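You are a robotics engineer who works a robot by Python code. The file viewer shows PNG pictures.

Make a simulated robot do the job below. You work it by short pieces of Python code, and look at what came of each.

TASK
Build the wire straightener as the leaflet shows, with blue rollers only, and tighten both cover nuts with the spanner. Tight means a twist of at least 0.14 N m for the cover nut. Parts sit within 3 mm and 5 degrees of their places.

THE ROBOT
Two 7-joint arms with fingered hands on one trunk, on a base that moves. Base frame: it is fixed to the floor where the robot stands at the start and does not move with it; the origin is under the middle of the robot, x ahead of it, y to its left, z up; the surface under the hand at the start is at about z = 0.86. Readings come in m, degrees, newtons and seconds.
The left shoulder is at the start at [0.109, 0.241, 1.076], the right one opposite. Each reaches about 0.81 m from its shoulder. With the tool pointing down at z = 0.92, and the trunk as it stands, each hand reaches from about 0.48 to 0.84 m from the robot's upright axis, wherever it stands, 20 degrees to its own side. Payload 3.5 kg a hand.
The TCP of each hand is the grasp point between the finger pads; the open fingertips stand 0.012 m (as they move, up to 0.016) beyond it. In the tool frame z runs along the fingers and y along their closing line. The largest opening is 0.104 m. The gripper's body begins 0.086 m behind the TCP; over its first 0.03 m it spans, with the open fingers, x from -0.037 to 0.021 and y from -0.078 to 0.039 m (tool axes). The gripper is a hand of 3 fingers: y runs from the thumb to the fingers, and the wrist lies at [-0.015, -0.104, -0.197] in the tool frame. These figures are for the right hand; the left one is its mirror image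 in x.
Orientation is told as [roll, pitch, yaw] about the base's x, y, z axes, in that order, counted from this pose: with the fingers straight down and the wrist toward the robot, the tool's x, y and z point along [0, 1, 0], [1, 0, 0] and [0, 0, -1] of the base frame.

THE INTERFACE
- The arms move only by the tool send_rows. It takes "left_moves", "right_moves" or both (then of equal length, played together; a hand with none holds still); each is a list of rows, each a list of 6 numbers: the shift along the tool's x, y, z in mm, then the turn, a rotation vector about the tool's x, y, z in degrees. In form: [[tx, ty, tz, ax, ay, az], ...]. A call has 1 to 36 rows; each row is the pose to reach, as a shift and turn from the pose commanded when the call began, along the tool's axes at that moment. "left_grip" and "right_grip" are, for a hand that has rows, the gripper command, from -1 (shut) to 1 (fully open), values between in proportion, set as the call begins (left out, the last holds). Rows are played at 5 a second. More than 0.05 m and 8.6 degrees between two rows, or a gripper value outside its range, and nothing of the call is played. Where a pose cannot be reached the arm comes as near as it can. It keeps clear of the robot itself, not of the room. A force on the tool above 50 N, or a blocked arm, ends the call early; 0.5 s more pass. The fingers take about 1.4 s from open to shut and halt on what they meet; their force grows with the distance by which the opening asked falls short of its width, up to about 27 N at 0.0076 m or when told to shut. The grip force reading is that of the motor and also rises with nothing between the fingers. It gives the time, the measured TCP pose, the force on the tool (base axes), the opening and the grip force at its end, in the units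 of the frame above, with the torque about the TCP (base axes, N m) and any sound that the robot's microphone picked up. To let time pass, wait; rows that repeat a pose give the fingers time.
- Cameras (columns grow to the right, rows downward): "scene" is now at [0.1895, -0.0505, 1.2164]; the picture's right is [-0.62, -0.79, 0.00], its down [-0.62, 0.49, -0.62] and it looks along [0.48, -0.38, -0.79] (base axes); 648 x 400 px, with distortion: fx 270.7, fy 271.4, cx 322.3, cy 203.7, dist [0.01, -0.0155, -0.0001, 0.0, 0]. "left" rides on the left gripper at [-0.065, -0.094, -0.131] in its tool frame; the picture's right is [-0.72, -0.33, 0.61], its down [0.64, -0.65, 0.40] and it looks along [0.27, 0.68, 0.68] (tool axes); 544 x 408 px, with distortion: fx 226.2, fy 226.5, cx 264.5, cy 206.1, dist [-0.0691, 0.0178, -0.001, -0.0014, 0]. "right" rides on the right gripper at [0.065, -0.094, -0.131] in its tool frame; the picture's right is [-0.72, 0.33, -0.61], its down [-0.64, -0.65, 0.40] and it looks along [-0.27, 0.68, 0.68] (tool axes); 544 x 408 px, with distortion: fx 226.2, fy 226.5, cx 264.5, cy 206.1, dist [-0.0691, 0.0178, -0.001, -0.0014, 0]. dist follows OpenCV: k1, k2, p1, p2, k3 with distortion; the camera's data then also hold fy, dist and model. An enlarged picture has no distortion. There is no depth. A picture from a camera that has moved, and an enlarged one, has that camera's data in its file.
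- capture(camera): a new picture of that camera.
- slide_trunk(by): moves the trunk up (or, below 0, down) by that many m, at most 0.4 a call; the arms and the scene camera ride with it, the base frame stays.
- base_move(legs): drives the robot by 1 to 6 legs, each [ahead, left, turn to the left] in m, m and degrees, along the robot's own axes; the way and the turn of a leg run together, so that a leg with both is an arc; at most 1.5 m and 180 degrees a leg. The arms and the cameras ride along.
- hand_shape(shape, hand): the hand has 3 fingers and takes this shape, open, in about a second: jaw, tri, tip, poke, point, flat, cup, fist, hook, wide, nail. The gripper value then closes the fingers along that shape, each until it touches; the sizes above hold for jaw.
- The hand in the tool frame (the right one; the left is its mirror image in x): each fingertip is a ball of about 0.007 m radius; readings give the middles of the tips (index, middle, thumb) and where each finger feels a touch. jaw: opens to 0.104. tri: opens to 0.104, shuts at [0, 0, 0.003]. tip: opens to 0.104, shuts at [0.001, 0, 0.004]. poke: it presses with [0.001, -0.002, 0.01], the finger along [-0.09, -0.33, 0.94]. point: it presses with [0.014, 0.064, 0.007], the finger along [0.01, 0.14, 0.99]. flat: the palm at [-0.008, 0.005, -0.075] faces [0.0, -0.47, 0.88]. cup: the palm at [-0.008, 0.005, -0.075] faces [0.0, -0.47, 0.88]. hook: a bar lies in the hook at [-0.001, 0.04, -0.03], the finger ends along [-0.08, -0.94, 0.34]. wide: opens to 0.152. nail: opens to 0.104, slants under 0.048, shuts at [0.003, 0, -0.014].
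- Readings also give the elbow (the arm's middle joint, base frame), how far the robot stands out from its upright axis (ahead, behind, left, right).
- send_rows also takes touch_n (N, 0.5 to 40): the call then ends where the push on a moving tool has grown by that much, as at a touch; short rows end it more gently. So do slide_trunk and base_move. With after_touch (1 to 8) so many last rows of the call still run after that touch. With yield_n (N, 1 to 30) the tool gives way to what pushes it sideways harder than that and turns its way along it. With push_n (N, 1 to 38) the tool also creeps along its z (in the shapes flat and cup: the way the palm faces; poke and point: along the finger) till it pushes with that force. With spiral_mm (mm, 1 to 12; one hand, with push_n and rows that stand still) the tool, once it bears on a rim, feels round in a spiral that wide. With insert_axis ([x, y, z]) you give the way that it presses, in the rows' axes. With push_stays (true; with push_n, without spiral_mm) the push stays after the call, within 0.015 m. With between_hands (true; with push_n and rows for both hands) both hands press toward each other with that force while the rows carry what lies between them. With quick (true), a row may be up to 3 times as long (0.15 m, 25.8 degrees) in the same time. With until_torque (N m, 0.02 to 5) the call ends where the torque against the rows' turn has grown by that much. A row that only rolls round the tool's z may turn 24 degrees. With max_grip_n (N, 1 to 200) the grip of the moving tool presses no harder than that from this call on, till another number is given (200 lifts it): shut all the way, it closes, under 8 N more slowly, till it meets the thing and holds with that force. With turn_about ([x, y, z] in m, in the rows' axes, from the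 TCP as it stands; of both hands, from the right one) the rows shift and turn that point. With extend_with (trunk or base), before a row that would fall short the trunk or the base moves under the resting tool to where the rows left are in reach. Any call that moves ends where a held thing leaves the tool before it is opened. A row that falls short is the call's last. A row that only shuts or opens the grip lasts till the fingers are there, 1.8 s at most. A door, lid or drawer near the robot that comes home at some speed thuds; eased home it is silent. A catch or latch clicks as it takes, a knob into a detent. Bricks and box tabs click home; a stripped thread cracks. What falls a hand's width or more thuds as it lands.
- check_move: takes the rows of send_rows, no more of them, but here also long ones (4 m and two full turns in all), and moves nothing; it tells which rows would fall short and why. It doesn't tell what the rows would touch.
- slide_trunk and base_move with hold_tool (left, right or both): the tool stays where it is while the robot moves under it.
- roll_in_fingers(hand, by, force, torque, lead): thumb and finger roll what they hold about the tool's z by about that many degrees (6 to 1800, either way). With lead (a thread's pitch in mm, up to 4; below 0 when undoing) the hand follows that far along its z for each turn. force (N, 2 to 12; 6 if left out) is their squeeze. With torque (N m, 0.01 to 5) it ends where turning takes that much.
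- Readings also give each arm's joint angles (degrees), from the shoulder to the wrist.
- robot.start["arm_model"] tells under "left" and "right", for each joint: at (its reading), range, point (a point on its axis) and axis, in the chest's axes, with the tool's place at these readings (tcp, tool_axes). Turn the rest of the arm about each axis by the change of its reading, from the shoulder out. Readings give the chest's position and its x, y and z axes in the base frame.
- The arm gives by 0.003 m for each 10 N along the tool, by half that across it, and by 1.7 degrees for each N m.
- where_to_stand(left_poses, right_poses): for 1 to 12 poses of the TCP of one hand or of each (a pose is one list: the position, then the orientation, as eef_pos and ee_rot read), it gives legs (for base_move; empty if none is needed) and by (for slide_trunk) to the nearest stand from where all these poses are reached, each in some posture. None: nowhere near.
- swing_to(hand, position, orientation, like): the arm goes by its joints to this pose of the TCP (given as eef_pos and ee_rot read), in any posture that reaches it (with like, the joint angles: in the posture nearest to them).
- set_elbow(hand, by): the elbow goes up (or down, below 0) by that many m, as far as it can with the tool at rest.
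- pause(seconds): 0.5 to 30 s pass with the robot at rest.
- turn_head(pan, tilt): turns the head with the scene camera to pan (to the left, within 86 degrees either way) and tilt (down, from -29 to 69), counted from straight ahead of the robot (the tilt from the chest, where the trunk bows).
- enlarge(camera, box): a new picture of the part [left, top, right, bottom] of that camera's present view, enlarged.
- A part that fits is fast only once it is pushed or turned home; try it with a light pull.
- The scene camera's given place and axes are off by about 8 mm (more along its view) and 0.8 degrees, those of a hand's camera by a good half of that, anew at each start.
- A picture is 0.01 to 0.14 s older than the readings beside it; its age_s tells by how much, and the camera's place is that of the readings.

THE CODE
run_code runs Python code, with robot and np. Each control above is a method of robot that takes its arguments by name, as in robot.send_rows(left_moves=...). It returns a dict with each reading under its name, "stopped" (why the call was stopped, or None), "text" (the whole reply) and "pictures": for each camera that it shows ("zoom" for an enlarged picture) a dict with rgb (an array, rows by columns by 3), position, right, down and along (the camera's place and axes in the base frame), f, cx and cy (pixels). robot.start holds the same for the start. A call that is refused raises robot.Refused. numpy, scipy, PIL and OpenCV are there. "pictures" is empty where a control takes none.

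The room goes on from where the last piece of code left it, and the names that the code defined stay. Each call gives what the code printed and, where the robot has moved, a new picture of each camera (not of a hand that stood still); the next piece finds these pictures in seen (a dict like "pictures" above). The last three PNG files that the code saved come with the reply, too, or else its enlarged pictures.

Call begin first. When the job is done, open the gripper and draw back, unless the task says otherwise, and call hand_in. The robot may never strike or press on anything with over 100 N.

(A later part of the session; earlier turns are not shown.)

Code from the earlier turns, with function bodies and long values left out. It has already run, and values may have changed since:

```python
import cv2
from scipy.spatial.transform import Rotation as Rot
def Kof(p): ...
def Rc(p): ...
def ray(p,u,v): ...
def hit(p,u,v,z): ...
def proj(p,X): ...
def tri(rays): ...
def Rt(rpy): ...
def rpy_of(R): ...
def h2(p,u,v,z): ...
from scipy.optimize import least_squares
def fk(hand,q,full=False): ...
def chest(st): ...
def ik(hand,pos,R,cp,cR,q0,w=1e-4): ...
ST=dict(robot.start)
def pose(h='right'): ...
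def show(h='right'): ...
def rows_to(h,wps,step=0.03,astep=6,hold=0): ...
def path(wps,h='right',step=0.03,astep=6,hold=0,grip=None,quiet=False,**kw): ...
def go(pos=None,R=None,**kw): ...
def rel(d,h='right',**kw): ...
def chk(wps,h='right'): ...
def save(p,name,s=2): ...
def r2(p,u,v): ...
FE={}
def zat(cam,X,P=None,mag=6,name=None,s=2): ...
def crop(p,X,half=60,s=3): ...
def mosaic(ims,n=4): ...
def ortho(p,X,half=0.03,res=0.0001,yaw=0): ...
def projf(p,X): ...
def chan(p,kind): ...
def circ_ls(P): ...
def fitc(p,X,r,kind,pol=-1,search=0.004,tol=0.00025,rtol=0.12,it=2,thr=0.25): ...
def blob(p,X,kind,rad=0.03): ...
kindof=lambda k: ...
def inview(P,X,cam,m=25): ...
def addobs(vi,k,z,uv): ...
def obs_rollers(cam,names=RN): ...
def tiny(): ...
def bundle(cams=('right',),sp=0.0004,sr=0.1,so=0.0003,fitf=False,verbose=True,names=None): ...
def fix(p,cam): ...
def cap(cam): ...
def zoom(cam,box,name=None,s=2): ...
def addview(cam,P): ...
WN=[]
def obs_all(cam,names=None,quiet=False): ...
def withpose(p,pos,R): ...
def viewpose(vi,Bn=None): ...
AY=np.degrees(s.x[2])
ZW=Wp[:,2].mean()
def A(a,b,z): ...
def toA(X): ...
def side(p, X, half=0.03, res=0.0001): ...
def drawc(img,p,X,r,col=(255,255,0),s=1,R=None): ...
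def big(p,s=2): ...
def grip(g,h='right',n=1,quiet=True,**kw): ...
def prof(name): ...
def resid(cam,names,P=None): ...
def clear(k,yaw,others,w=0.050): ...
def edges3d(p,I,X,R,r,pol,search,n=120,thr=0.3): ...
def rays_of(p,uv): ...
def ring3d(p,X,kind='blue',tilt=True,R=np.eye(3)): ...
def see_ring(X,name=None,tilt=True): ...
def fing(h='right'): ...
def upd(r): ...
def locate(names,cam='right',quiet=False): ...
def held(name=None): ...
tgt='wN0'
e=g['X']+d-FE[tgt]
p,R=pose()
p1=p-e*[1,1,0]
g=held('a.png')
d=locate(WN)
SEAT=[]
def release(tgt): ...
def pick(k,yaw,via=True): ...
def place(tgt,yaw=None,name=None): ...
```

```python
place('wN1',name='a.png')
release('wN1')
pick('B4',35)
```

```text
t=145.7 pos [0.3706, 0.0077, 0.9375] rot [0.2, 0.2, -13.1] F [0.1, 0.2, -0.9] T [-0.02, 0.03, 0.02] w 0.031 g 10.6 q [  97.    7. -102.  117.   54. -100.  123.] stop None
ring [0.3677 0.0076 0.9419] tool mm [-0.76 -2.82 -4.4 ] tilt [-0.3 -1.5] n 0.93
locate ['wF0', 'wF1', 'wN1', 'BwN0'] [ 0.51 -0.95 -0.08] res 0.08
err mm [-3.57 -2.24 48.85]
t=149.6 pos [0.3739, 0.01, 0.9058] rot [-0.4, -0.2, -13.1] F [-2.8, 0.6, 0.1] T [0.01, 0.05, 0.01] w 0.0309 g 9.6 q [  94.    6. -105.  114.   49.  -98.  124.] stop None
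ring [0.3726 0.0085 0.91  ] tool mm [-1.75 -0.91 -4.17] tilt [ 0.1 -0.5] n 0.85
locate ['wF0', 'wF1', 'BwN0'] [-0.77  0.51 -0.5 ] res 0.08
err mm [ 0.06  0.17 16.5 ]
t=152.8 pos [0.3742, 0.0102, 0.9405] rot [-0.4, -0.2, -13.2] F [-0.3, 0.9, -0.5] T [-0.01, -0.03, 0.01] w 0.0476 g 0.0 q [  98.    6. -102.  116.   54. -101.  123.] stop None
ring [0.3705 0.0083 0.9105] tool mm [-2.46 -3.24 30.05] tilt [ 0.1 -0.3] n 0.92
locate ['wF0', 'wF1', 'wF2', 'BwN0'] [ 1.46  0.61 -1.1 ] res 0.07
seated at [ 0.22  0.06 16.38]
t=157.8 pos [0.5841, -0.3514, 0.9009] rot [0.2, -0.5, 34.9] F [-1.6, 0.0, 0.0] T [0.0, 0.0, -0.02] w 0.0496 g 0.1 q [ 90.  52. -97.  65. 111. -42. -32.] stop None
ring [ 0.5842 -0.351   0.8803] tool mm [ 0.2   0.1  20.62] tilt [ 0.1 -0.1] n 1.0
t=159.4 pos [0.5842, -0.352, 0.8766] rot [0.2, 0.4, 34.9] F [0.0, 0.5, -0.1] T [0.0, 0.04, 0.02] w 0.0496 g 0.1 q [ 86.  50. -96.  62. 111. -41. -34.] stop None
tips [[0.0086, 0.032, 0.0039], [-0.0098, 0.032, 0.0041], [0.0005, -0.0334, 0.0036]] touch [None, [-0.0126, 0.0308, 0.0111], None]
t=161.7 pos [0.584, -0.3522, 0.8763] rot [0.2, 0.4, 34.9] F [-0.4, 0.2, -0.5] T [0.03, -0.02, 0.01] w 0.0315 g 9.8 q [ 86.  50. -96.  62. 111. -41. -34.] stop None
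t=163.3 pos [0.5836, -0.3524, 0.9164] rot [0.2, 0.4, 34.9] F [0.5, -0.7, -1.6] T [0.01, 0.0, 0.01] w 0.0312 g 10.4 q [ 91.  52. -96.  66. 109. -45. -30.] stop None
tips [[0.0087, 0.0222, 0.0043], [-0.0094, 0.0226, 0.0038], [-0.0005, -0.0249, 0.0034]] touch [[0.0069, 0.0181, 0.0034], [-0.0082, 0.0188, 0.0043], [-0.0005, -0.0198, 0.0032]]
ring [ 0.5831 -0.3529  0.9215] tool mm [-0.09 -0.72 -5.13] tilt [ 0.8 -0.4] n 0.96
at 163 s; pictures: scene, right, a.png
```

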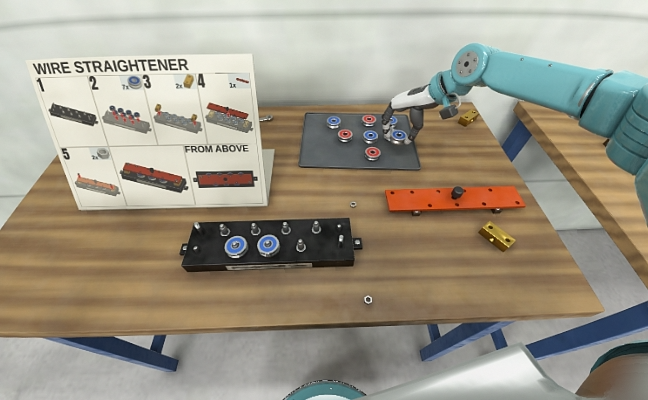

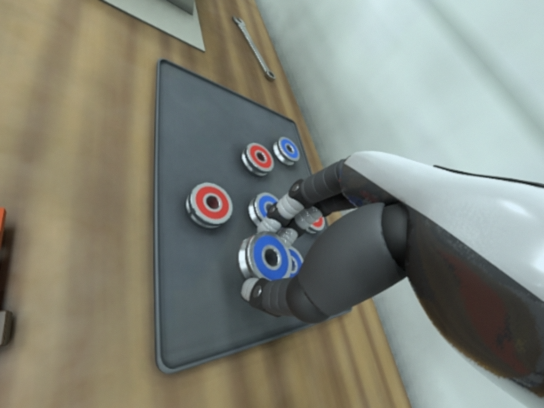

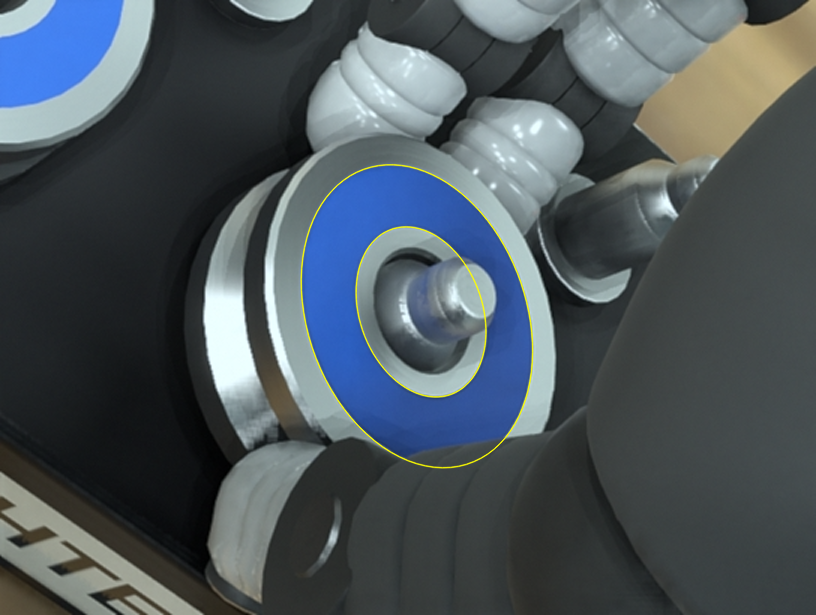

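```python
r=robot.capture(camera='right');print(list(r.keys())); print(ST['right_eef_pos'],r.get('right_eef_pos'),r['pictures']['right']['position'])
r2_=robot.enlarge(camera='right',box=[200,200,300,275]);print(r2_.get('right_eef_pos'),r2_['pictures']['zoom']['position'])
def cap(cam):
    r=robot.capture(camera=cam)
    for k,v in r.items():
        if k not in('pictures','stopped','text'): ST[k]=v
    return fix(r['pictures'][cam],cam)
place('wN2',name='a.png')
release('wN2')
pick('B3',24)
```

```text
['stopped', 'text', 'taken', 'pictures']
[0.5836, -0.3524, 0.9164] None [ 0.4707 -0.3528  1.0491]
None [ 0.4707 -0.3528  1.0491]
t=167.6 pos [0.3583, -0.0491, 0.9365] rot [0.0, -0.1, -13.3] F [-1.0, 1.1, -1.5] T [-0.02, 0.02, -0.03] w 0.0311 g 10.2 q [ 100.   17. -105.  128.   52. -100.  126.] stop None
ring [ 0.3564 -0.0488  0.9405] tool mm [-0.11 -1.96 -4.02] tilt [-0.2 -0.6] n 0.96
locate ['wF0', 'wF1', 'wF2', 'wN2', 'BwN0', 'BwN1'] [ 0.05  0.22 -0.77] res 0.1
err mm [-1.48  1.   46.74]
t=171.4 pos [0.359, -0.0504, 0.904] rot [0.0, -0.1, -13.3] F [-1.4, 0.7, 0.2] T [0.0, 0.02, -0.02] w 0.031 g 10.2 q [  97.   16. -109.  126.   48.  -97.  128.] stop None
ring [ 0.3577 -0.0488  0.9094] tool mm [ 1.22 -1.65 -5.41] tilt [ 0.4 -0.3] n 0.89
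locate ['wF0', 'wF1', 'wF2', 'BwN0', 'BwN1'] [ 0.28 -0.72  0.04] res 0.12
err mm [ 0.06 -0.01 16.44]
t=174.7 pos [0.3586, -0.0501, 0.9431] rot [0.0, -0.1, -13.2] F [0.4, -0.2, 0.8] T [-0.02, -0.02, 0.01] w 0.0486 g 0.1 q [ 101.   17. -105.  128.   54.  -99.  126.] stop None
ring [ 0.3581 -0.0499  0.9099] tool mm [ 0.09 -0.59 33.23] tilt [ 0.  -0.3] n 0.94
locate ['wF0', 'wF1', 'wF2', 'wF3', 'BwN0', 'BwN1'] [-0.37  0.08 -0.69] res 0.14
seated at [-0.15 -0.27 16.17]
t=179.3 pos [0.6475, -0.3077, 0.9047] rot [-0.3, 0.1, 24.1] F [-1.0, -0.1, -0.7] T [0.03, -0.01, 0.0] w 0.05 g 0.1 q [ 90.  37. -96.  51. 100. -42. -15.] stop None
ring [ 0.6468 -0.3076  0.8807] tool mm [ 0.55 -0.57 23.99] tilt [ 0.1 -0.2] n 1.0
t=181.1 pos [0.6483, -0.3064, 0.8767] rot [0.1, -0.2, 23.9] F [-0.3, -0.4, 0.5] T [0.0, -0.04, 0.0] w 0.05 g 0.0 q [ 86.  35. -95.  46. 104. -39. -19.] stop None
tips [[0.0082, 0.0328, 0.0038], [-0.0083, 0.0321, 0.0044], [0.0003, -0.0349, 0.0027]] touch [None, [-0.0132, 0.0311, 0.0121], None]
t=183.1 pos [0.6481, -0.3065, 0.8765] rot [0.1, -0.2, 23.9] F [-0.6, -1.0, 0.0] T [0.0, -0.02, 0.0] w 0.0314 g 9.9 q [ 86.  35. -95.  46. 104. -39. -19.] stop None
t=184.5 pos [0.6482, -0.307, 0.9168] rot [0.0, -0.1, 23.9] F [-0.8, -0.1, -1.6] T [0.01, -0.01, -0.01] w 0.0311 g 10.1 q [ 91.  37. -95.  51. 101. -43. -15.] stop None
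tips [[0.0087, 0.0191, 0.004], [-0.0087, 0.0203, 0.0035], [0.0001, -0.0271, 0.0029]] touch [[0.0052, 0.0165, 0.004], [-0.0075, 0.0156, 0.0046], [0.0012, -0.0222, 0.003]]
ring [ 0.6474 -0.3095  0.9214] tool mm [-1.94 -1.78 -4.61] tilt [0.6 0.7] n 0.95
at 184 s; pictures: scene, right, a.png
```

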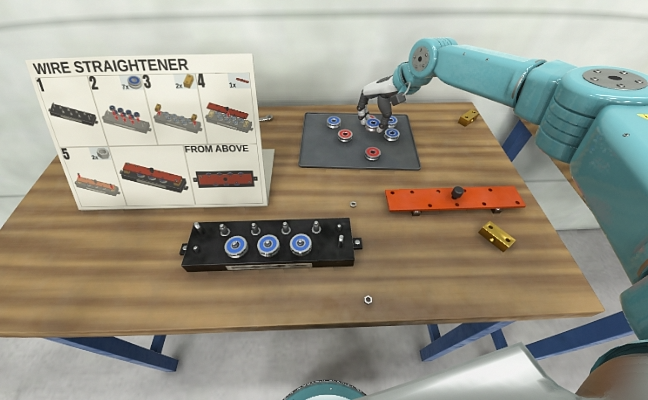

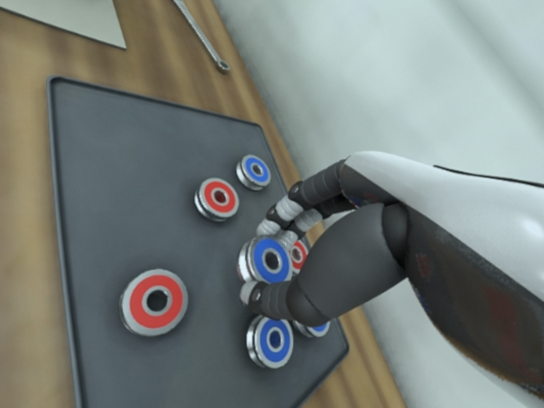

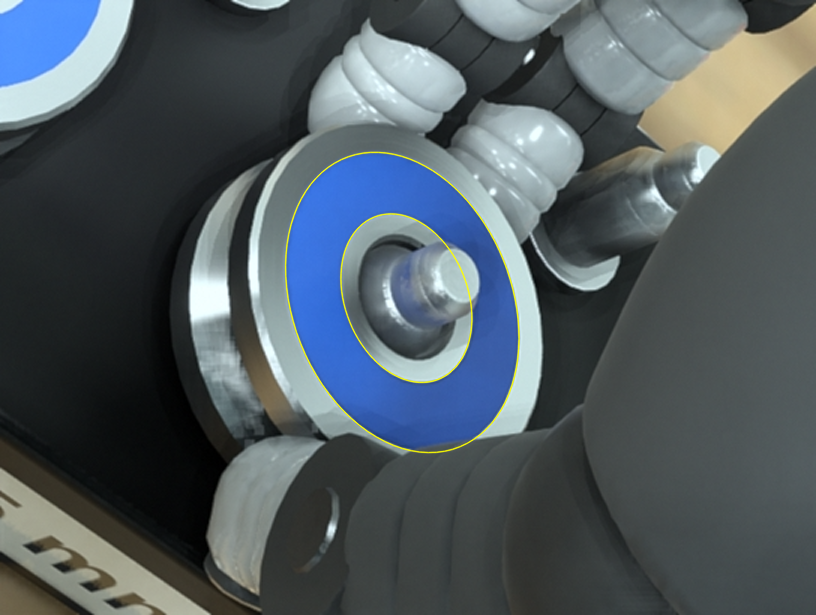

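```python
PAIRS=[]
def cap(cam):
    P=fix(robot.capture(camera=cam)['pictures'][cam],cam)
    if cam=='right':
        p,R=pose(); t=R.T@(P['nom'][0]-p)
        if not PAIRS or np.abs(PAIRS[-1][0]-t).max()>1e-6: PAIRS.append((t,R.T@P['nom'][1]))
    return P
place('wF0',name='a.png')
release('wF0')
pick('B5',35)
```

```text
t=189.8 pos [0.4303, 0.0878, 0.9387] rot [0.2, 0.2, -13.6] F [-0.1, 0.4, -1.1] T [0.0, -0.05, 0.03] w 0.0303 g 9.2 q [ 92.  -6. -96.  89.  50. -97. 109.] stop None
ring [0.4273 0.0888 0.9431] tool mm [ 0.26 -3.17 -4.44] tilt [ 0.8 -0.6] n 0.95
locate ['wF0', 'wF2', 'wF3', 'BwN0', 'BwN1'] [-0.16  0.08 -0.27] res 0.13
err mm [-3.46  1.43 49.99]
t=193.9 pos [0.4335, 0.0867, 0.9051] rot [0.0, 0.2, -13.1] F [-0.2, -0.5, -0.4] T [0.01, -0.02, 0.01] w 0.03 g 10.0 q [ 84.  -5. -94.  87.  41. -97. 106.] stop None
ring [0.431  0.088  0.9106] tool mm [ 0.71 -2.74 -5.52] tilt [ 0.5 -0.7] n 0.87
locate ['wF2', 'wF3', 'BwN0', 'BwN1'] [-0.33 -0.2  -1.37] res 0.12
err mm [ 0.08  0.38 16.36]
t=197.1 pos [0.4348, 0.0876, 0.9391] rot [0.1, 0.2, -13.0] F [0.1, 0.1, 0.4] T [-0.02, 0.02, 0.02] w 0.0487 g 0.1 q [  87.   -5.  -91.   89.   44. -100.  104.] stop None
ring [0.4318 0.088  0.9099] tool mm [-0.32 -2.96 29.25] tilt [ 0.1 -0.2] n 0.91
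locate ['wF2', 'wF3', 'BwN0', 'BwN1'] [-1.05 -0.34 -0.91] res 0.11
seated at [ 0.12  0.27 16.06]
t=202.7 pos [0.6404, -0.3677, 0.905] rot [-0.5, 0.1, 34.9] F [0.6, 0.2, 0.7] T [0.01, -0.03, 0.02] w 0.0487 g 0.0 q [ 84.  34. -74.  29. 104. -57. -50.] stop None
ring [ 0.6402 -0.368   0.8803] tool mm [ 0.08 -0.31 24.72] tilt [ 0.2 -0.2] n 1.0
t=204.8 pos [0.6409, -0.3676, 0.878] rot [0.3, 0.0, 34.9] F [0.5, 0.1, -0.3] T [-0.02, -0.01, -0.01] w 0.0487 g 0.1 q [ 83.  27. -74.  15. 110. -58. -60.] stop None
tips [[0.0079, 0.0316, 0.0037], [-0.0083, 0.032, 0.0037], [0.0001, -0.0333, 0.003]] touch None
t=207.3 pos [0.6407, -0.3685, 0.8766] rot [0.3, 0.0, 34.9] F [-0.8, 0.1, 1.2] T [0.0, -0.02, 0.0] w 0.033 g 10.1 q [ 83.  27. -74.  15. 110. -58. -60.] stop None
t=208.6 pos [0.6402, -0.3681, 0.9191] rot [0.2, 0.1, 34.9] F [-0.2, -0.2, -0.9] T [-0.01, -0.02, 0.01] w 0.033 g 9.6 q [ 85.  34. -75.  30. 106. -58. -49.] stop None
tips [[0.008, 0.0221, 0.0039], [-0.009, 0.0233, 0.0037], [0.0004, -0.0252, 0.0033]] touch [[0.0062, 0.0181, 0.0037], [-0.0076, 0.0183, 0.0044], [-0.0014, -0.0192, 0.0033]]
ring [ 0.6404 -0.3676  0.9219] tool mm [ 0.26  0.43 -2.83] tilt [-0.   1.2] n 0.98
at 209 s; pictures: scene, right, a.png
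```

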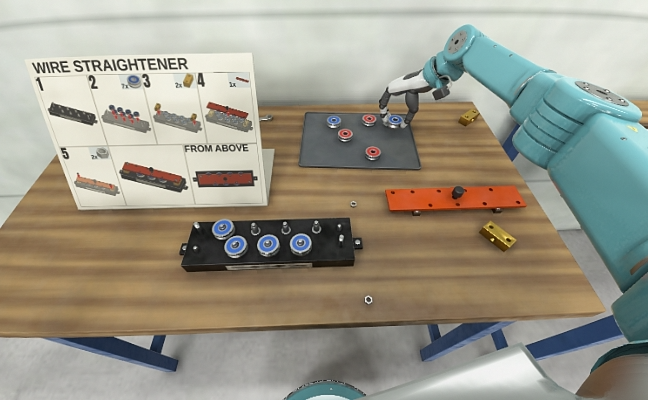

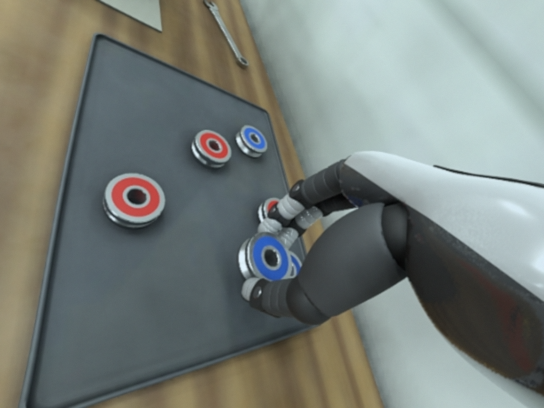

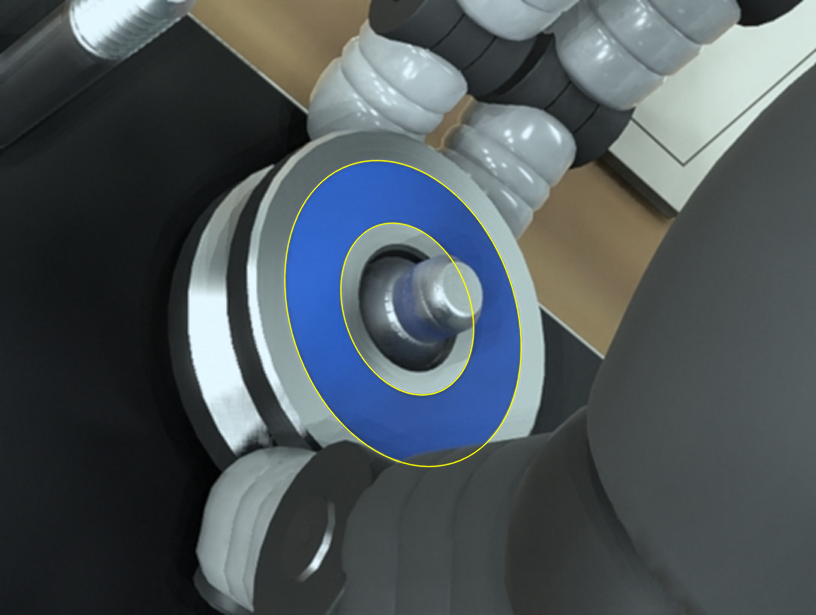

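```python
place('wF1',name='a.png')
release('wF1')
cp,cR=chest(ST);qn=np.array(ST['right_joint angles'])
for k,y in (('B6',-25),('B2',-25)):
    for dx in (0,0.04,0.07):
        q,e,m=ik('right',FE[k]-[dx,0,0],Rt([0,0,y]),cp,cR,qn);print(k,dx,round(e*1e3,1),q.round())
print(ST['robot x, y, heading'],ST['stands out'])
```

```text
t=213.6 pos [0.4169, 0.0274, 0.9372] rot [0.4, -0.2, -13.0] F [-0.1, 0.2, -1.9] T [0.0, -0.01, -0.05] w 0.0336 g 9.6 q [  90.    6.  -94.  105.   47. -101.  111.] stop None
ring [0.4163 0.0276 0.9399] tool mm [ 0.08 -0.59 -2.72] tilt [-0.1 -0.2] n 0.96
locate ['wF1', 'wF3', 'BwN0', 'BwN1', 'BwN2', 'BwF0'] [-0.05  0.3  -0.5 ] res 0.11
err mm [-0.41 -1.14 46.45]
t=217.3 pos [0.4169, 0.0295, 0.9053] rot [-0.3, -0.2, -13.6] F [0.2, 0.1, 1.0] T [0.0, 0.01, -0.04] w 0.0336 g 9.8 q [ 88.   5. -98. 103.  44. -99. 112.] stop None
ring [0.4168 0.0286 0.9095] tool mm [-0.96  0.14 -4.21] tilt [ 0.1 -0.2] n 0.88
locate ['wF3', 'BwN0', 'BwN2', 'BwF0'] [-0.03  0.57 -0.31] res 0.13
err mm [ 0.08  0.1  16.23]
t=220.3 pos [0.4166, 0.0287, 0.941] rot [-0.3, -0.3, -13.7] F [-0.2, 0.0, 0.2] T [0.0, 0.03, -0.01] w 0.0482 g 0.0 q [  91.    5.  -95.  104.   48. -101.  111.] stop None
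ring [0.4162 0.0275 0.9094] tool mm [-1.06 -0.31 31.63] tilt [ 0.1 -0.2] n 0.97
locate ['BwN0', 'BwN2', 'BwF0'] [ 0.61  1.48 -0.41] res 0.07
seated at [ 0.1  -0.01 16.  ]
B6 0 4.0 [ 84.  17. -76.  11.  62. -44.  27.]
B6 0.04 0.0 [ 77.  35. -71.  50.  47. -57.  47.]
B6 0.07 0.0 [ 75.  43. -71.  64.  45. -60.  54.]
B2 0 26.9 [ 85.   2. -83.  11.  53. -45.  48.]
B2 0.04 0.0 [ 81.   7. -67.  24.  37. -57.  50.]
B2 0.07 0.0 [ 78.  19. -71.  50.  36. -67.  61.]
[-0.0382, -0.0018, -0.0] [0.518, 0.24, 0.603, 0.304]
at 221 s; pictures: scene, right, a.png
```

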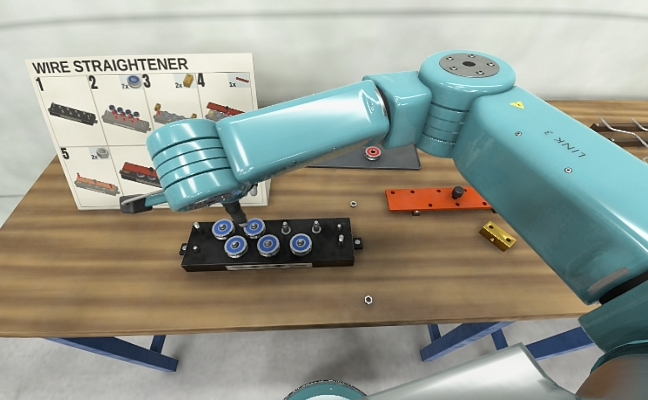

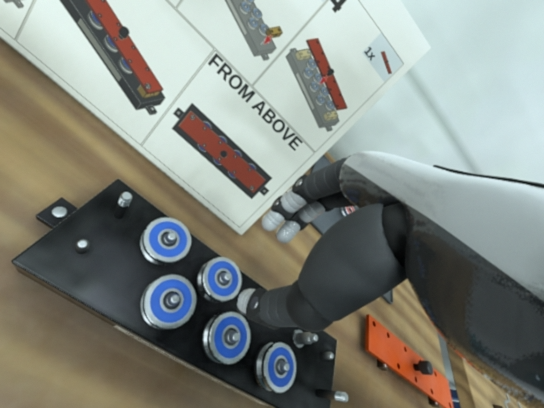

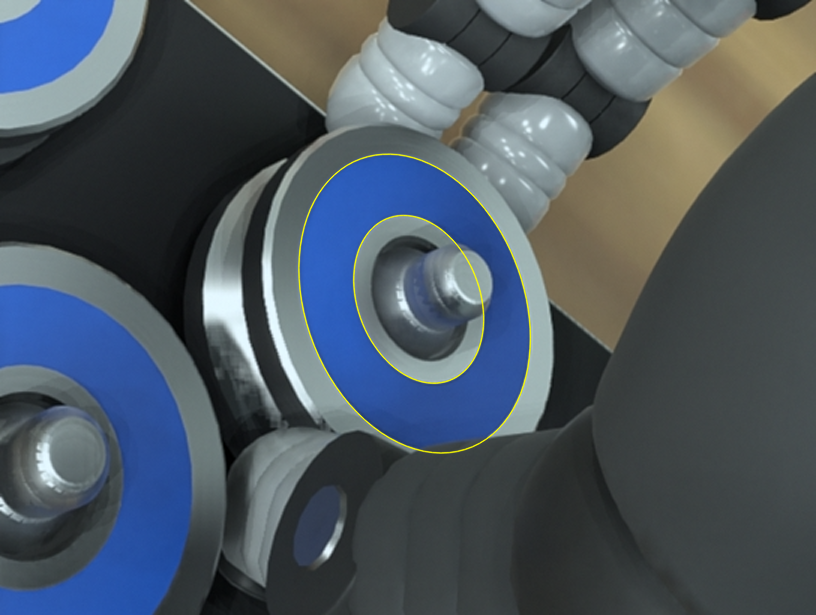

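```python
path([([0.43,-0.17,0.985],None),([0.50,-0.30,0.985],[0,0,-20])])
upd(robot.turn_head(pan=0,tilt=69))
```

```text
t=223.9 pos [0.4999, -0.2993, 0.985] rot [0.1, 0.3, -19.8] F [-0.7, -0.1, -1.3] T [0.01, -0.02, 0.02] w 0.0482 g 0.1 q [ 98.  60. -93. 113.  53. -78.  78.] stop None
at 225 s; pictures: scene, right
```

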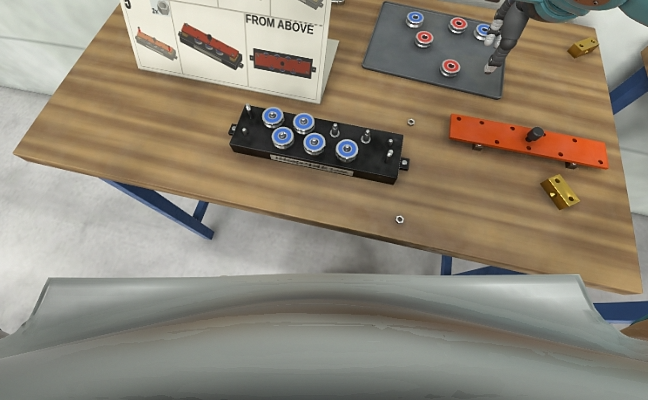

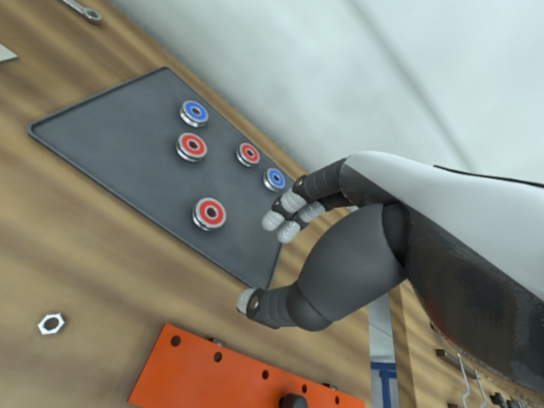

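```python
upd(robot.turn_head(pan=-15,tilt=52))
chk([([0.25,0.40,1.10],[0,0,-85])],'left')
go([0.25,0.40,1.10],[0,0,-85],h='left')
L=cap('left');im=big(L,2)
for X in [[0.3774,0.5859,.86],[0.2036,-0.1729,.86]]+[[x,0,0.86] for x in (0,0.05,0.1,0.15,0.2,0.25)]:
    if inview(L,X,'left',0): u,v=proj(L,X);cv2.circle(im,(int(2*u),int(2*v)),3,(255,0,0),-1)
save(im,'a.png',1)
```

```text
every row is in reach
left fingertips at the last pose, as now bent (base frame): [[0.249, 0.342, 1.097], [0.266, 0.343, 1.096], [0.245, 0.459, 1.098]]
t=229.6 pos [0.2497, 0.3993, 1.1] rot [0.1, -0.1, -85.0] F [0.6, -0.6, -0.1] T [-0.01, 0.0, 0.0] w 0.1037 g 0.0 q [119. 101. -87. 114. 131. -97. -61.] stop None
at 230 s; pictures: scene, left, a.png
```

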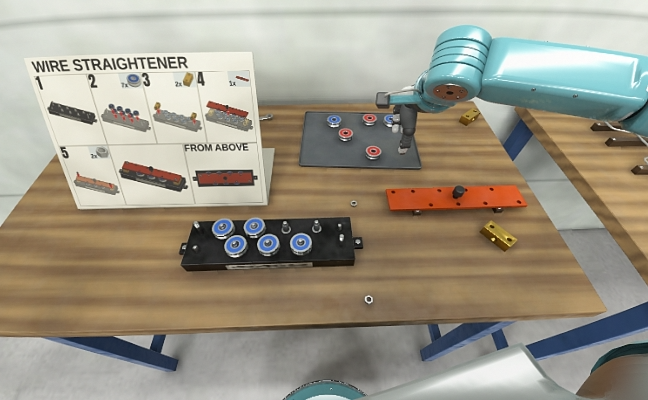

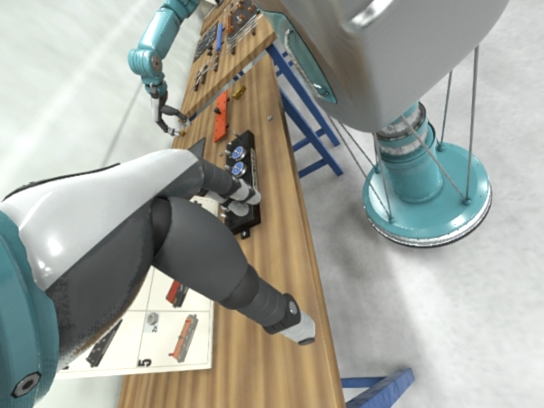

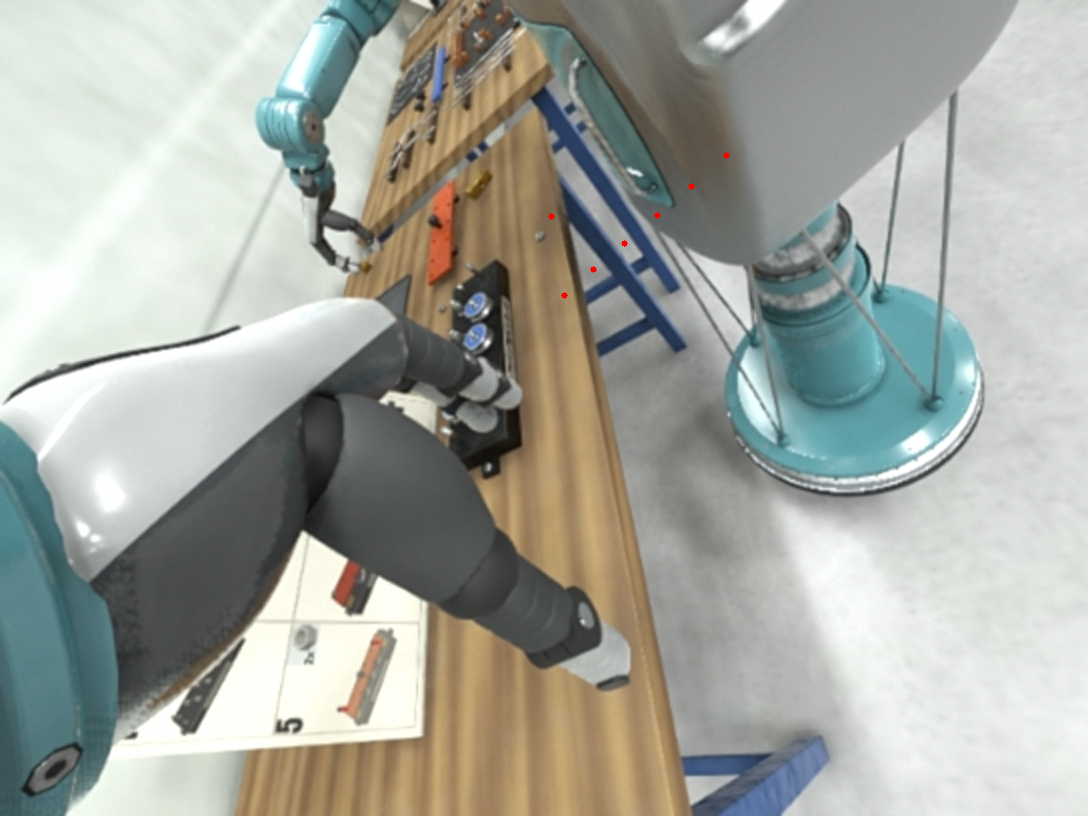

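```python
def base(dx,dy=0,da=0):
    r=upd(robot.base_move(legs=[[float(dx),float(dy),float(da)]]));print('base',ST['robot x, y, heading'],r['stopped']);return r
base(0.06)
pick('B6',-25,via=False)
go([0.55,-0.30,0.985],[0,0,-20])
base(-0.06)
place('wF2',name='a.png')
release('wF2')
```

```text
base [0.0205, 0.0028, 0.1] None
t=233.2 pos [0.6977, -0.3877, 0.9044] rot [0.0, 0.3, -24.8] F [0.1, -0.7, 0.2] T [-0.02, 0.03, 0.0] w 0.0506 g 0.1 q [ 88.  42. -92.  62.  57. -56.  57.] stop None
ring [ 0.6962 -0.3877  0.8811] tool mm [-0.61 -1.21 23.27] tilt [ 0.1 -0.1] n 0.98
t=234.9 pos [0.6955, -0.3881, 0.8762] rot [0.0, -0.3, -24.8] F [0.0, -0.1, 0.2] T [-0.02, -0.03, 0.0] w 0.0506 g 0.1 q [ 86.  42. -94.  60.  56. -52.  59.] stop None
tips [[0.0072, 0.0317, 0.004], [-0.0087, 0.0333, 0.0042], [0.0002, -0.033, 0.0031]] touch None
t=237.3 pos [0.6956, -0.388, 0.8765] rot [0.0, -0.3, -24.8] F [0.3, -0.5, -0.1] T [0.02, 0.0, -0.01] w 0.0316 g 10.7 q [ 86.  42. -94.  60.  56. -52.  59.] stop None
t=238.7 pos [0.6955, -0.387, 0.9166] rot [0.0, -0.3, -24.7] F [-0.4, -0.7, -0.4] T [-0.03, 0.01, 0.04] w 0.0316 g 10.0 q [ 90.  44. -92.  64.  57. -57.  57.] stop None
tips [[0.0084, 0.0229, 0.0049], [-0.0079, 0.0224, 0.0038], [0.0003, -0.0248, 0.0036]] touch [[0.0063, 0.0161, 0.0041], [-0.008, 0.0178, 0.0043], [-0.0013, -0.0204, 0.0024]]
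ring [ 0.6945 -0.3871  0.9204] tool mm [-0.52 -0.84 -3.85] tilt [0.3 0.9] n 0.95
t=240.6 pos [0.5513, -0.2988, 0.9848] rot [-0.2, 0.0, -20.4] F [0.5, 0.0, -1.7] T [-0.02, 0.01, 0.01] w 0.0317 g 10.3 q [ 99.  60. -93. 116.  53. -80.  80.] stop None
base [-0.0417, 0.0001, -0.0] None
t=245.2 pos [0.4026, -0.0293, 0.9394] rot [0.4, -0.1, -13.4] F [-0.2, 0.8, -0.6] T [0.0, 0.01, 0.03] w 0.0309 g 10.1 q [ 95.  16. -99. 118.  50. -99. 115.] stop None
ring [ 0.4017 -0.0288  0.9428] tool mm [ 0.33 -0.96 -3.42] tilt [ 0.7 -1.1] n 0.95
locate ['wF2', 'BwN0', 'BwN1', 'BwN2', 'BwF0', 'BwF1'] [-0.45 -0.01 -0.5 ] res 0.12
err mm [-1.54  0.58 49.33]
t=249.3 pos [0.4048, -0.0283, 0.9065] rot [-0.2, 0.0, -13.4] F [0.4, 2.3, -1.4] T [0.05, 0.01, 0.0] w 0.031 g 9.8 q [  92.   15. -102.  116.   46.  -97.  116.] stop None
ring [ 0.4035 -0.0295  0.9111] tool mm [-1.46 -0.96 -4.61] tilt [ 1.1 -1. ] n 0.88
locate ['BwN0', 'BwN1', 'BwF0', 'BwF1'] [-1.07  0.13 -1.69] res 0.08
err mm [-0.36  0.02 16.44]
t=252.6 pos [0.4038, -0.0308, 0.9409] rot [-0.2, 0.0, -13.4] F [0.0, -0.9, -0.2] T [0.01, 0.02, 0.0] w 0.0484 g 0.0 q [ 96.  16. -99. 118.  51. -99. 115.] stop None
ring [ 0.4032 -0.0291  0.9091] tool mm [ 1.62 -0.95 31.75] tilt [ 0.1 -0.2] n 0.95
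locate ['BwN0', 'BwN1', 'BwN2', 'BwF0', 'BwF1'] [-0.63 -0.39 -0.04] res 0.08
seated at [-0.23 -0.14 16.11]
at 253 s; pictures: scene, right, a.png
```

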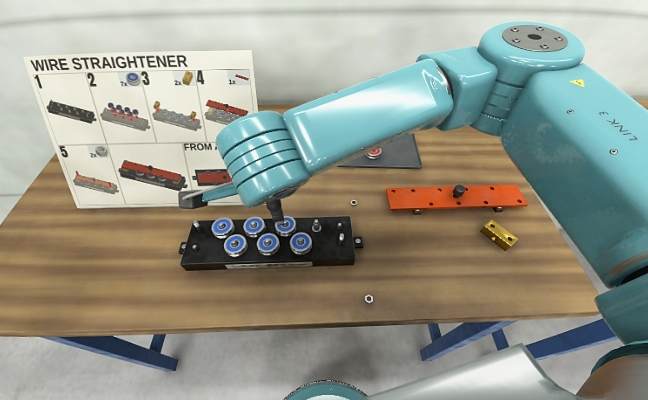

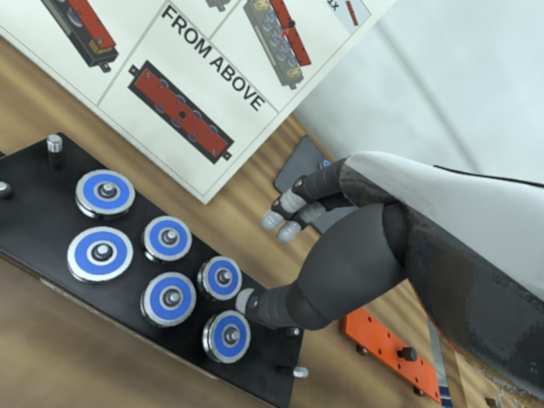

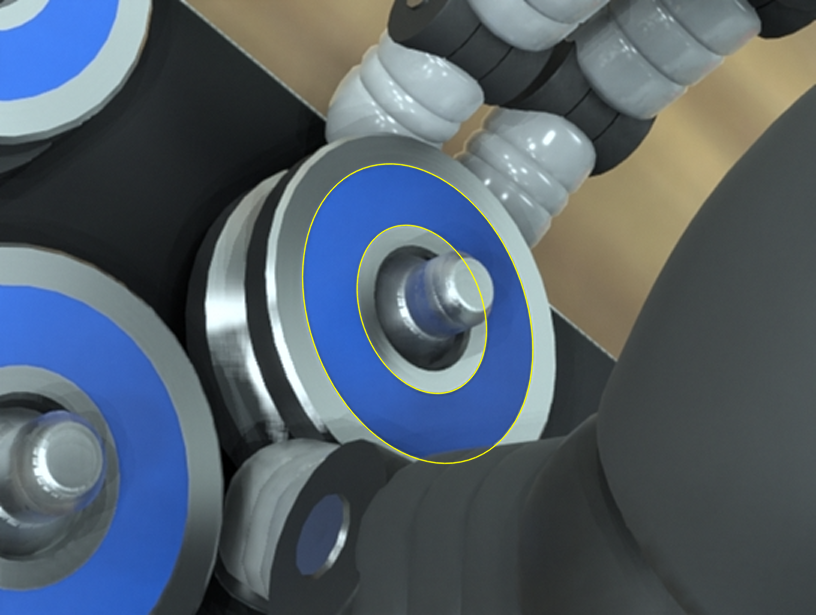

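```python
path([([0.43,-0.17,0.985],None),([0.52,-0.25,0.985],[0,0,-22])])
base(0.075)
pick('B2',-22,via=False)
go([0.56,-0.26,0.985],[0,0,-20])
base(-0.09)
place('wF3',name='a.png')
release('wF3')
go([0.40,-0.30,1.03],[0,0,AY])
zat('scene',A(0,0,0.9),mag=3.2,name='b.png')
```

```text
t=255.9 pos [0.521, -0.2511, 0.9862] rot [0.1, 0.0, -22.0] F [0.7, -0.3, -0.1] T [0.04, 0.01, 0.02] w 0.0484 g 0.0 q [102.  49. -96. 108.  54. -82.  85.] stop None
base [0.0347, 0.0009, -0.2] None
t=259.2 pos [0.7368, -0.2301, 0.9014] rot [0.0, -0.1, -22.0] F [0.5, -0.1, 0.6] T [0.01, 0.03, 0.0] w 0.0503 g 0.2 q [ 91.  24. -97.  58.  55. -61.  69.] stop None
ring [ 0.7369 -0.2297  0.8803] tool mm [ 0.41 -0.12 21.05] tilt [-0.1 -0.1] n 1.0
t=261.0 pos [0.7372, -0.2286, 0.878] rot [0.1, -0.1, -22.0] F [-0.4, 0.8, -0.1] T [0.03, 0.03, 0.02] w 0.0503 g 0.1 q [ 89.  23. -97.  56.  53. -59.  70.] stop None
tips [[0.0092, 0.0313, 0.0039], [-0.0091, 0.0318, 0.0038], [0.0002, -0.0334, 0.0028]] touch None
t=263.4 pos [0.7372, -0.229, 0.8777] rot [0.0, -0.1, -22.0] F [-0.8, -0.5, 0.0] T [0.0, 0.01, -0.02] w 0.0335 g 9.4 q [ 89.  23. -97.  56.  53. -59.  70.] stop None
t=264.8 pos [0.7365, -0.2303, 0.9186] rot [0.0, -0.1, -22.0] F [0.1, -0.2, -1.2] T [0.03, -0.01, 0.0] w 0.0336 g 10.0 q [ 92.  24. -95.  59.  55. -64.  68.] stop None
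tips [[0.0094, 0.0218, 0.0045], [-0.0074, 0.0246, 0.0044], [-0.0012, -0.0252, 0.0026]] touch [[0.0056, 0.0178, 0.0034], [-0.0069, 0.0194, 0.0037], [-0.0017, -0.0208, 0.0024]]
ring [ 0.7366 -0.2299  0.9215] tool mm [ 0.4  -0.09 -2.9 ] tilt [ 0.3 -0.3] n 0.95
t=266.6 pos [0.5608, -0.2602, 0.986] rot [0.3, -0.1, -19.7] F [0.6, -0.4, -0.7] T [0.02, 0.01, 0.01] w 0.0335 g 10.2 q [101.  55. -95. 118.  53. -83.  86.] stop None
base [-0.0507, -0.0036, 0.1] None
t=270.8 pos [0.3897, -0.0891, 0.9362] rot [-0.1, 0.3, -13.4] F [0.1, -0.3, -2.5] T [0.04, 0.02, 0.01] w 0.0323 g 9.8 q [ 95.  28. -98. 125.  48. -98. 111.] stop None
ring [ 0.3888 -0.0891  0.9384] tool mm [-0.24 -0.89 -2.22] tilt [ 0.1 -0.4] n 0.91
locate ['wF3', 'BwN1', 'BwN2', 'BwF0', 'BwF1', 'BwF2'] [-0.58 -0.17 -0.21] res 0.22
err mm [-0.73 -1.49 45.2 ]
t=274.7 pos [0.3896, -0.0856, 0.9081] rot [0.0, -0.2, -13.3] F [0.4, 1.0, -0.2] T [0.0, -0.03, -0.01] w 0.0311 g 10.4 q [  91.   27. -101.  124.   43.  -96.  112.] stop None
ring [ 0.3888 -0.0871  0.9091] tool mm [-1.68 -0.39 -1.01] tilt [ 0.5 -0.6] n 0.84
locate ['BwN1', 'BwN2', 'BwF0', 'BwF1', 'BwF2'] [-0.01 -0.5   0.44] res 0.05
err mm [-0.13  0.16 16.53]
t=278.0 pos [0.3898, -0.0862, 0.9425] rot [0.0, -0.2, -13.3] F [0.2, 0.7, 0.5] T [-0.01, 0.02, -0.02] w 0.0483 g 0.1 q [ 95.  27. -98. 125.  48. -98. 111.] stop None
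ring [ 0.3887 -0.0873  0.9096] tool mm [-1.34 -0.96 32.91] tilt [ 0.1 -0.3] n 0.93
locate ['BwN1', 'BwN2', 'BwF0', 'BwF1', 'BwF2'] [ 0.1  -0.48 -0.4 ] res 0.11
seated at [-0.18  0.02 16.17]
t=280.9 pos [0.3996, -0.3001, 1.0299] rot [0.1, -0.2, -13.3] F [-0.6, 0.1, 0.0] T [0.03, -0.03, -0.01] w 0.0483 g 0.0 q [103.  72. -88. 133.  60. -84.  75.] stop None
at 281 s; pictures: scene, right, left, a.png, b.png
```

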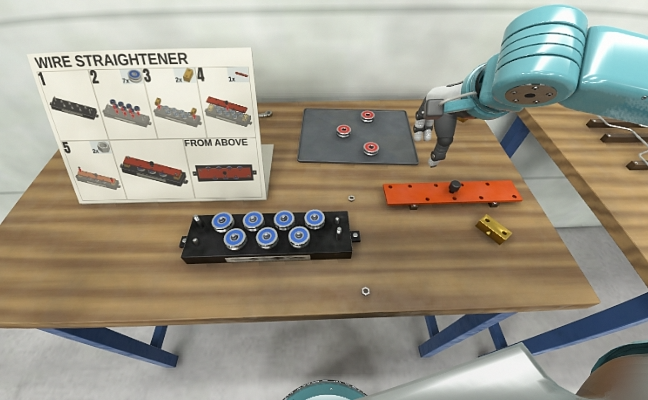

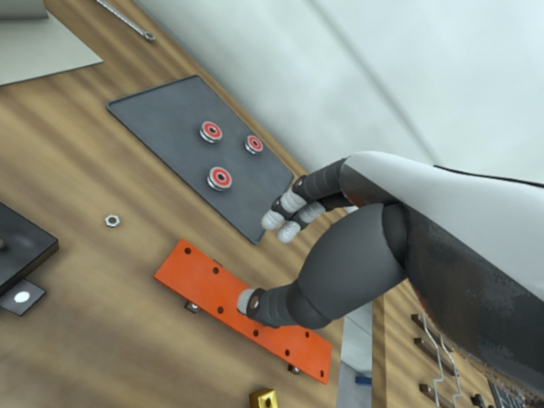

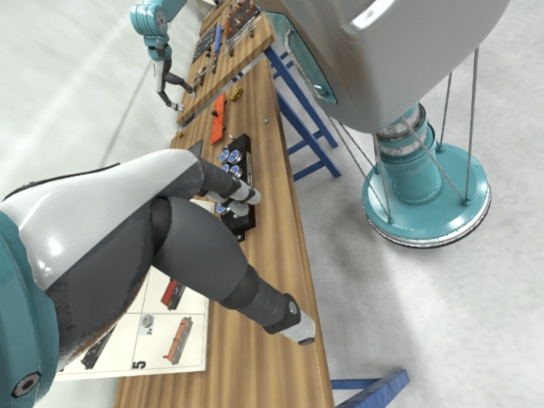

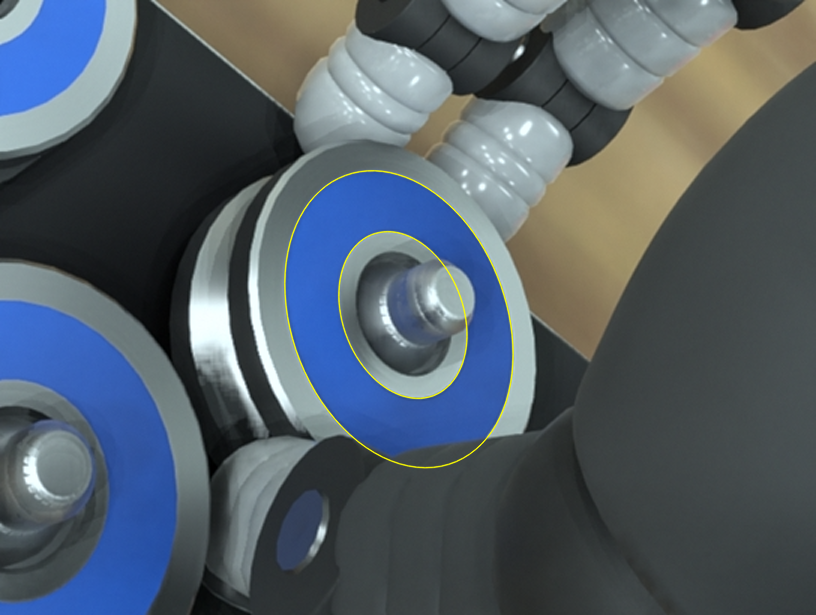

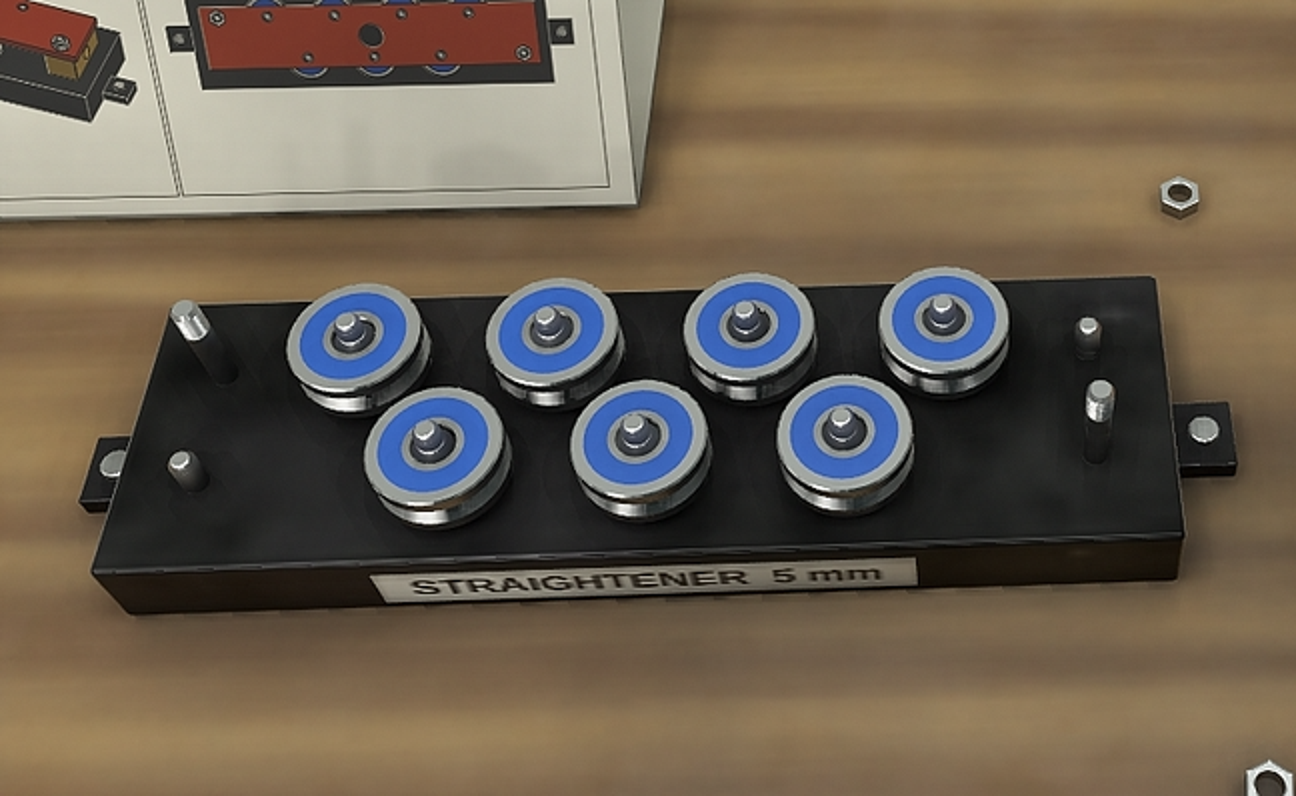

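```python
T_CT=np.mean([a for a,b in PAIRS],0);R_CT=Rot.from_matrix([b for a,b in PAIRS]).mean().as_matrix();print(T_CT,np.std([a for a,b in PAIRS],0),len(PAIRS),R_CT)
def toolof(P):
    R=P['nom'][1]@R_CT.T; return P['nom'][0]-R@T_CT,R
base(-0.16,-0.05)
upd(robot.turn_head(pan=-35,tilt=45))
go([0.27,-0.455,0.97],[0,0,22],grip=0.5,hold=2)
K1=np.array([0.295,-0.435,0.882])
H=cap('right'); z1=zat('right',K1,H,mag=3.5,name='a.png')
zs=zat('scene',K1,mag=6,name='b.png')
```

```text
[ 0.0659 -0.0937 -0.1311] [0.001  0.0005 0.0007] 18 [[-0.7196 -0.6404 -0.2685]
 [ 0.3262 -0.6531  0.6834]
 [-0.613   0.4041  0.6789]]
base [-0.2113, -0.0515, 0.2] None
t=285.6 pos [0.27, -0.4551, 0.9708] rot [0.0, 0.4, 22.0] F [-0.7, -0.5, -0.2] T [-0.04, 0.0, -0.01] w 0.08 g 0.0 q [ 94.  84. -91. 107.  88. -49.   1.] stop None
at 286 s; pictures: scene, right, left, a.png, b.png
```

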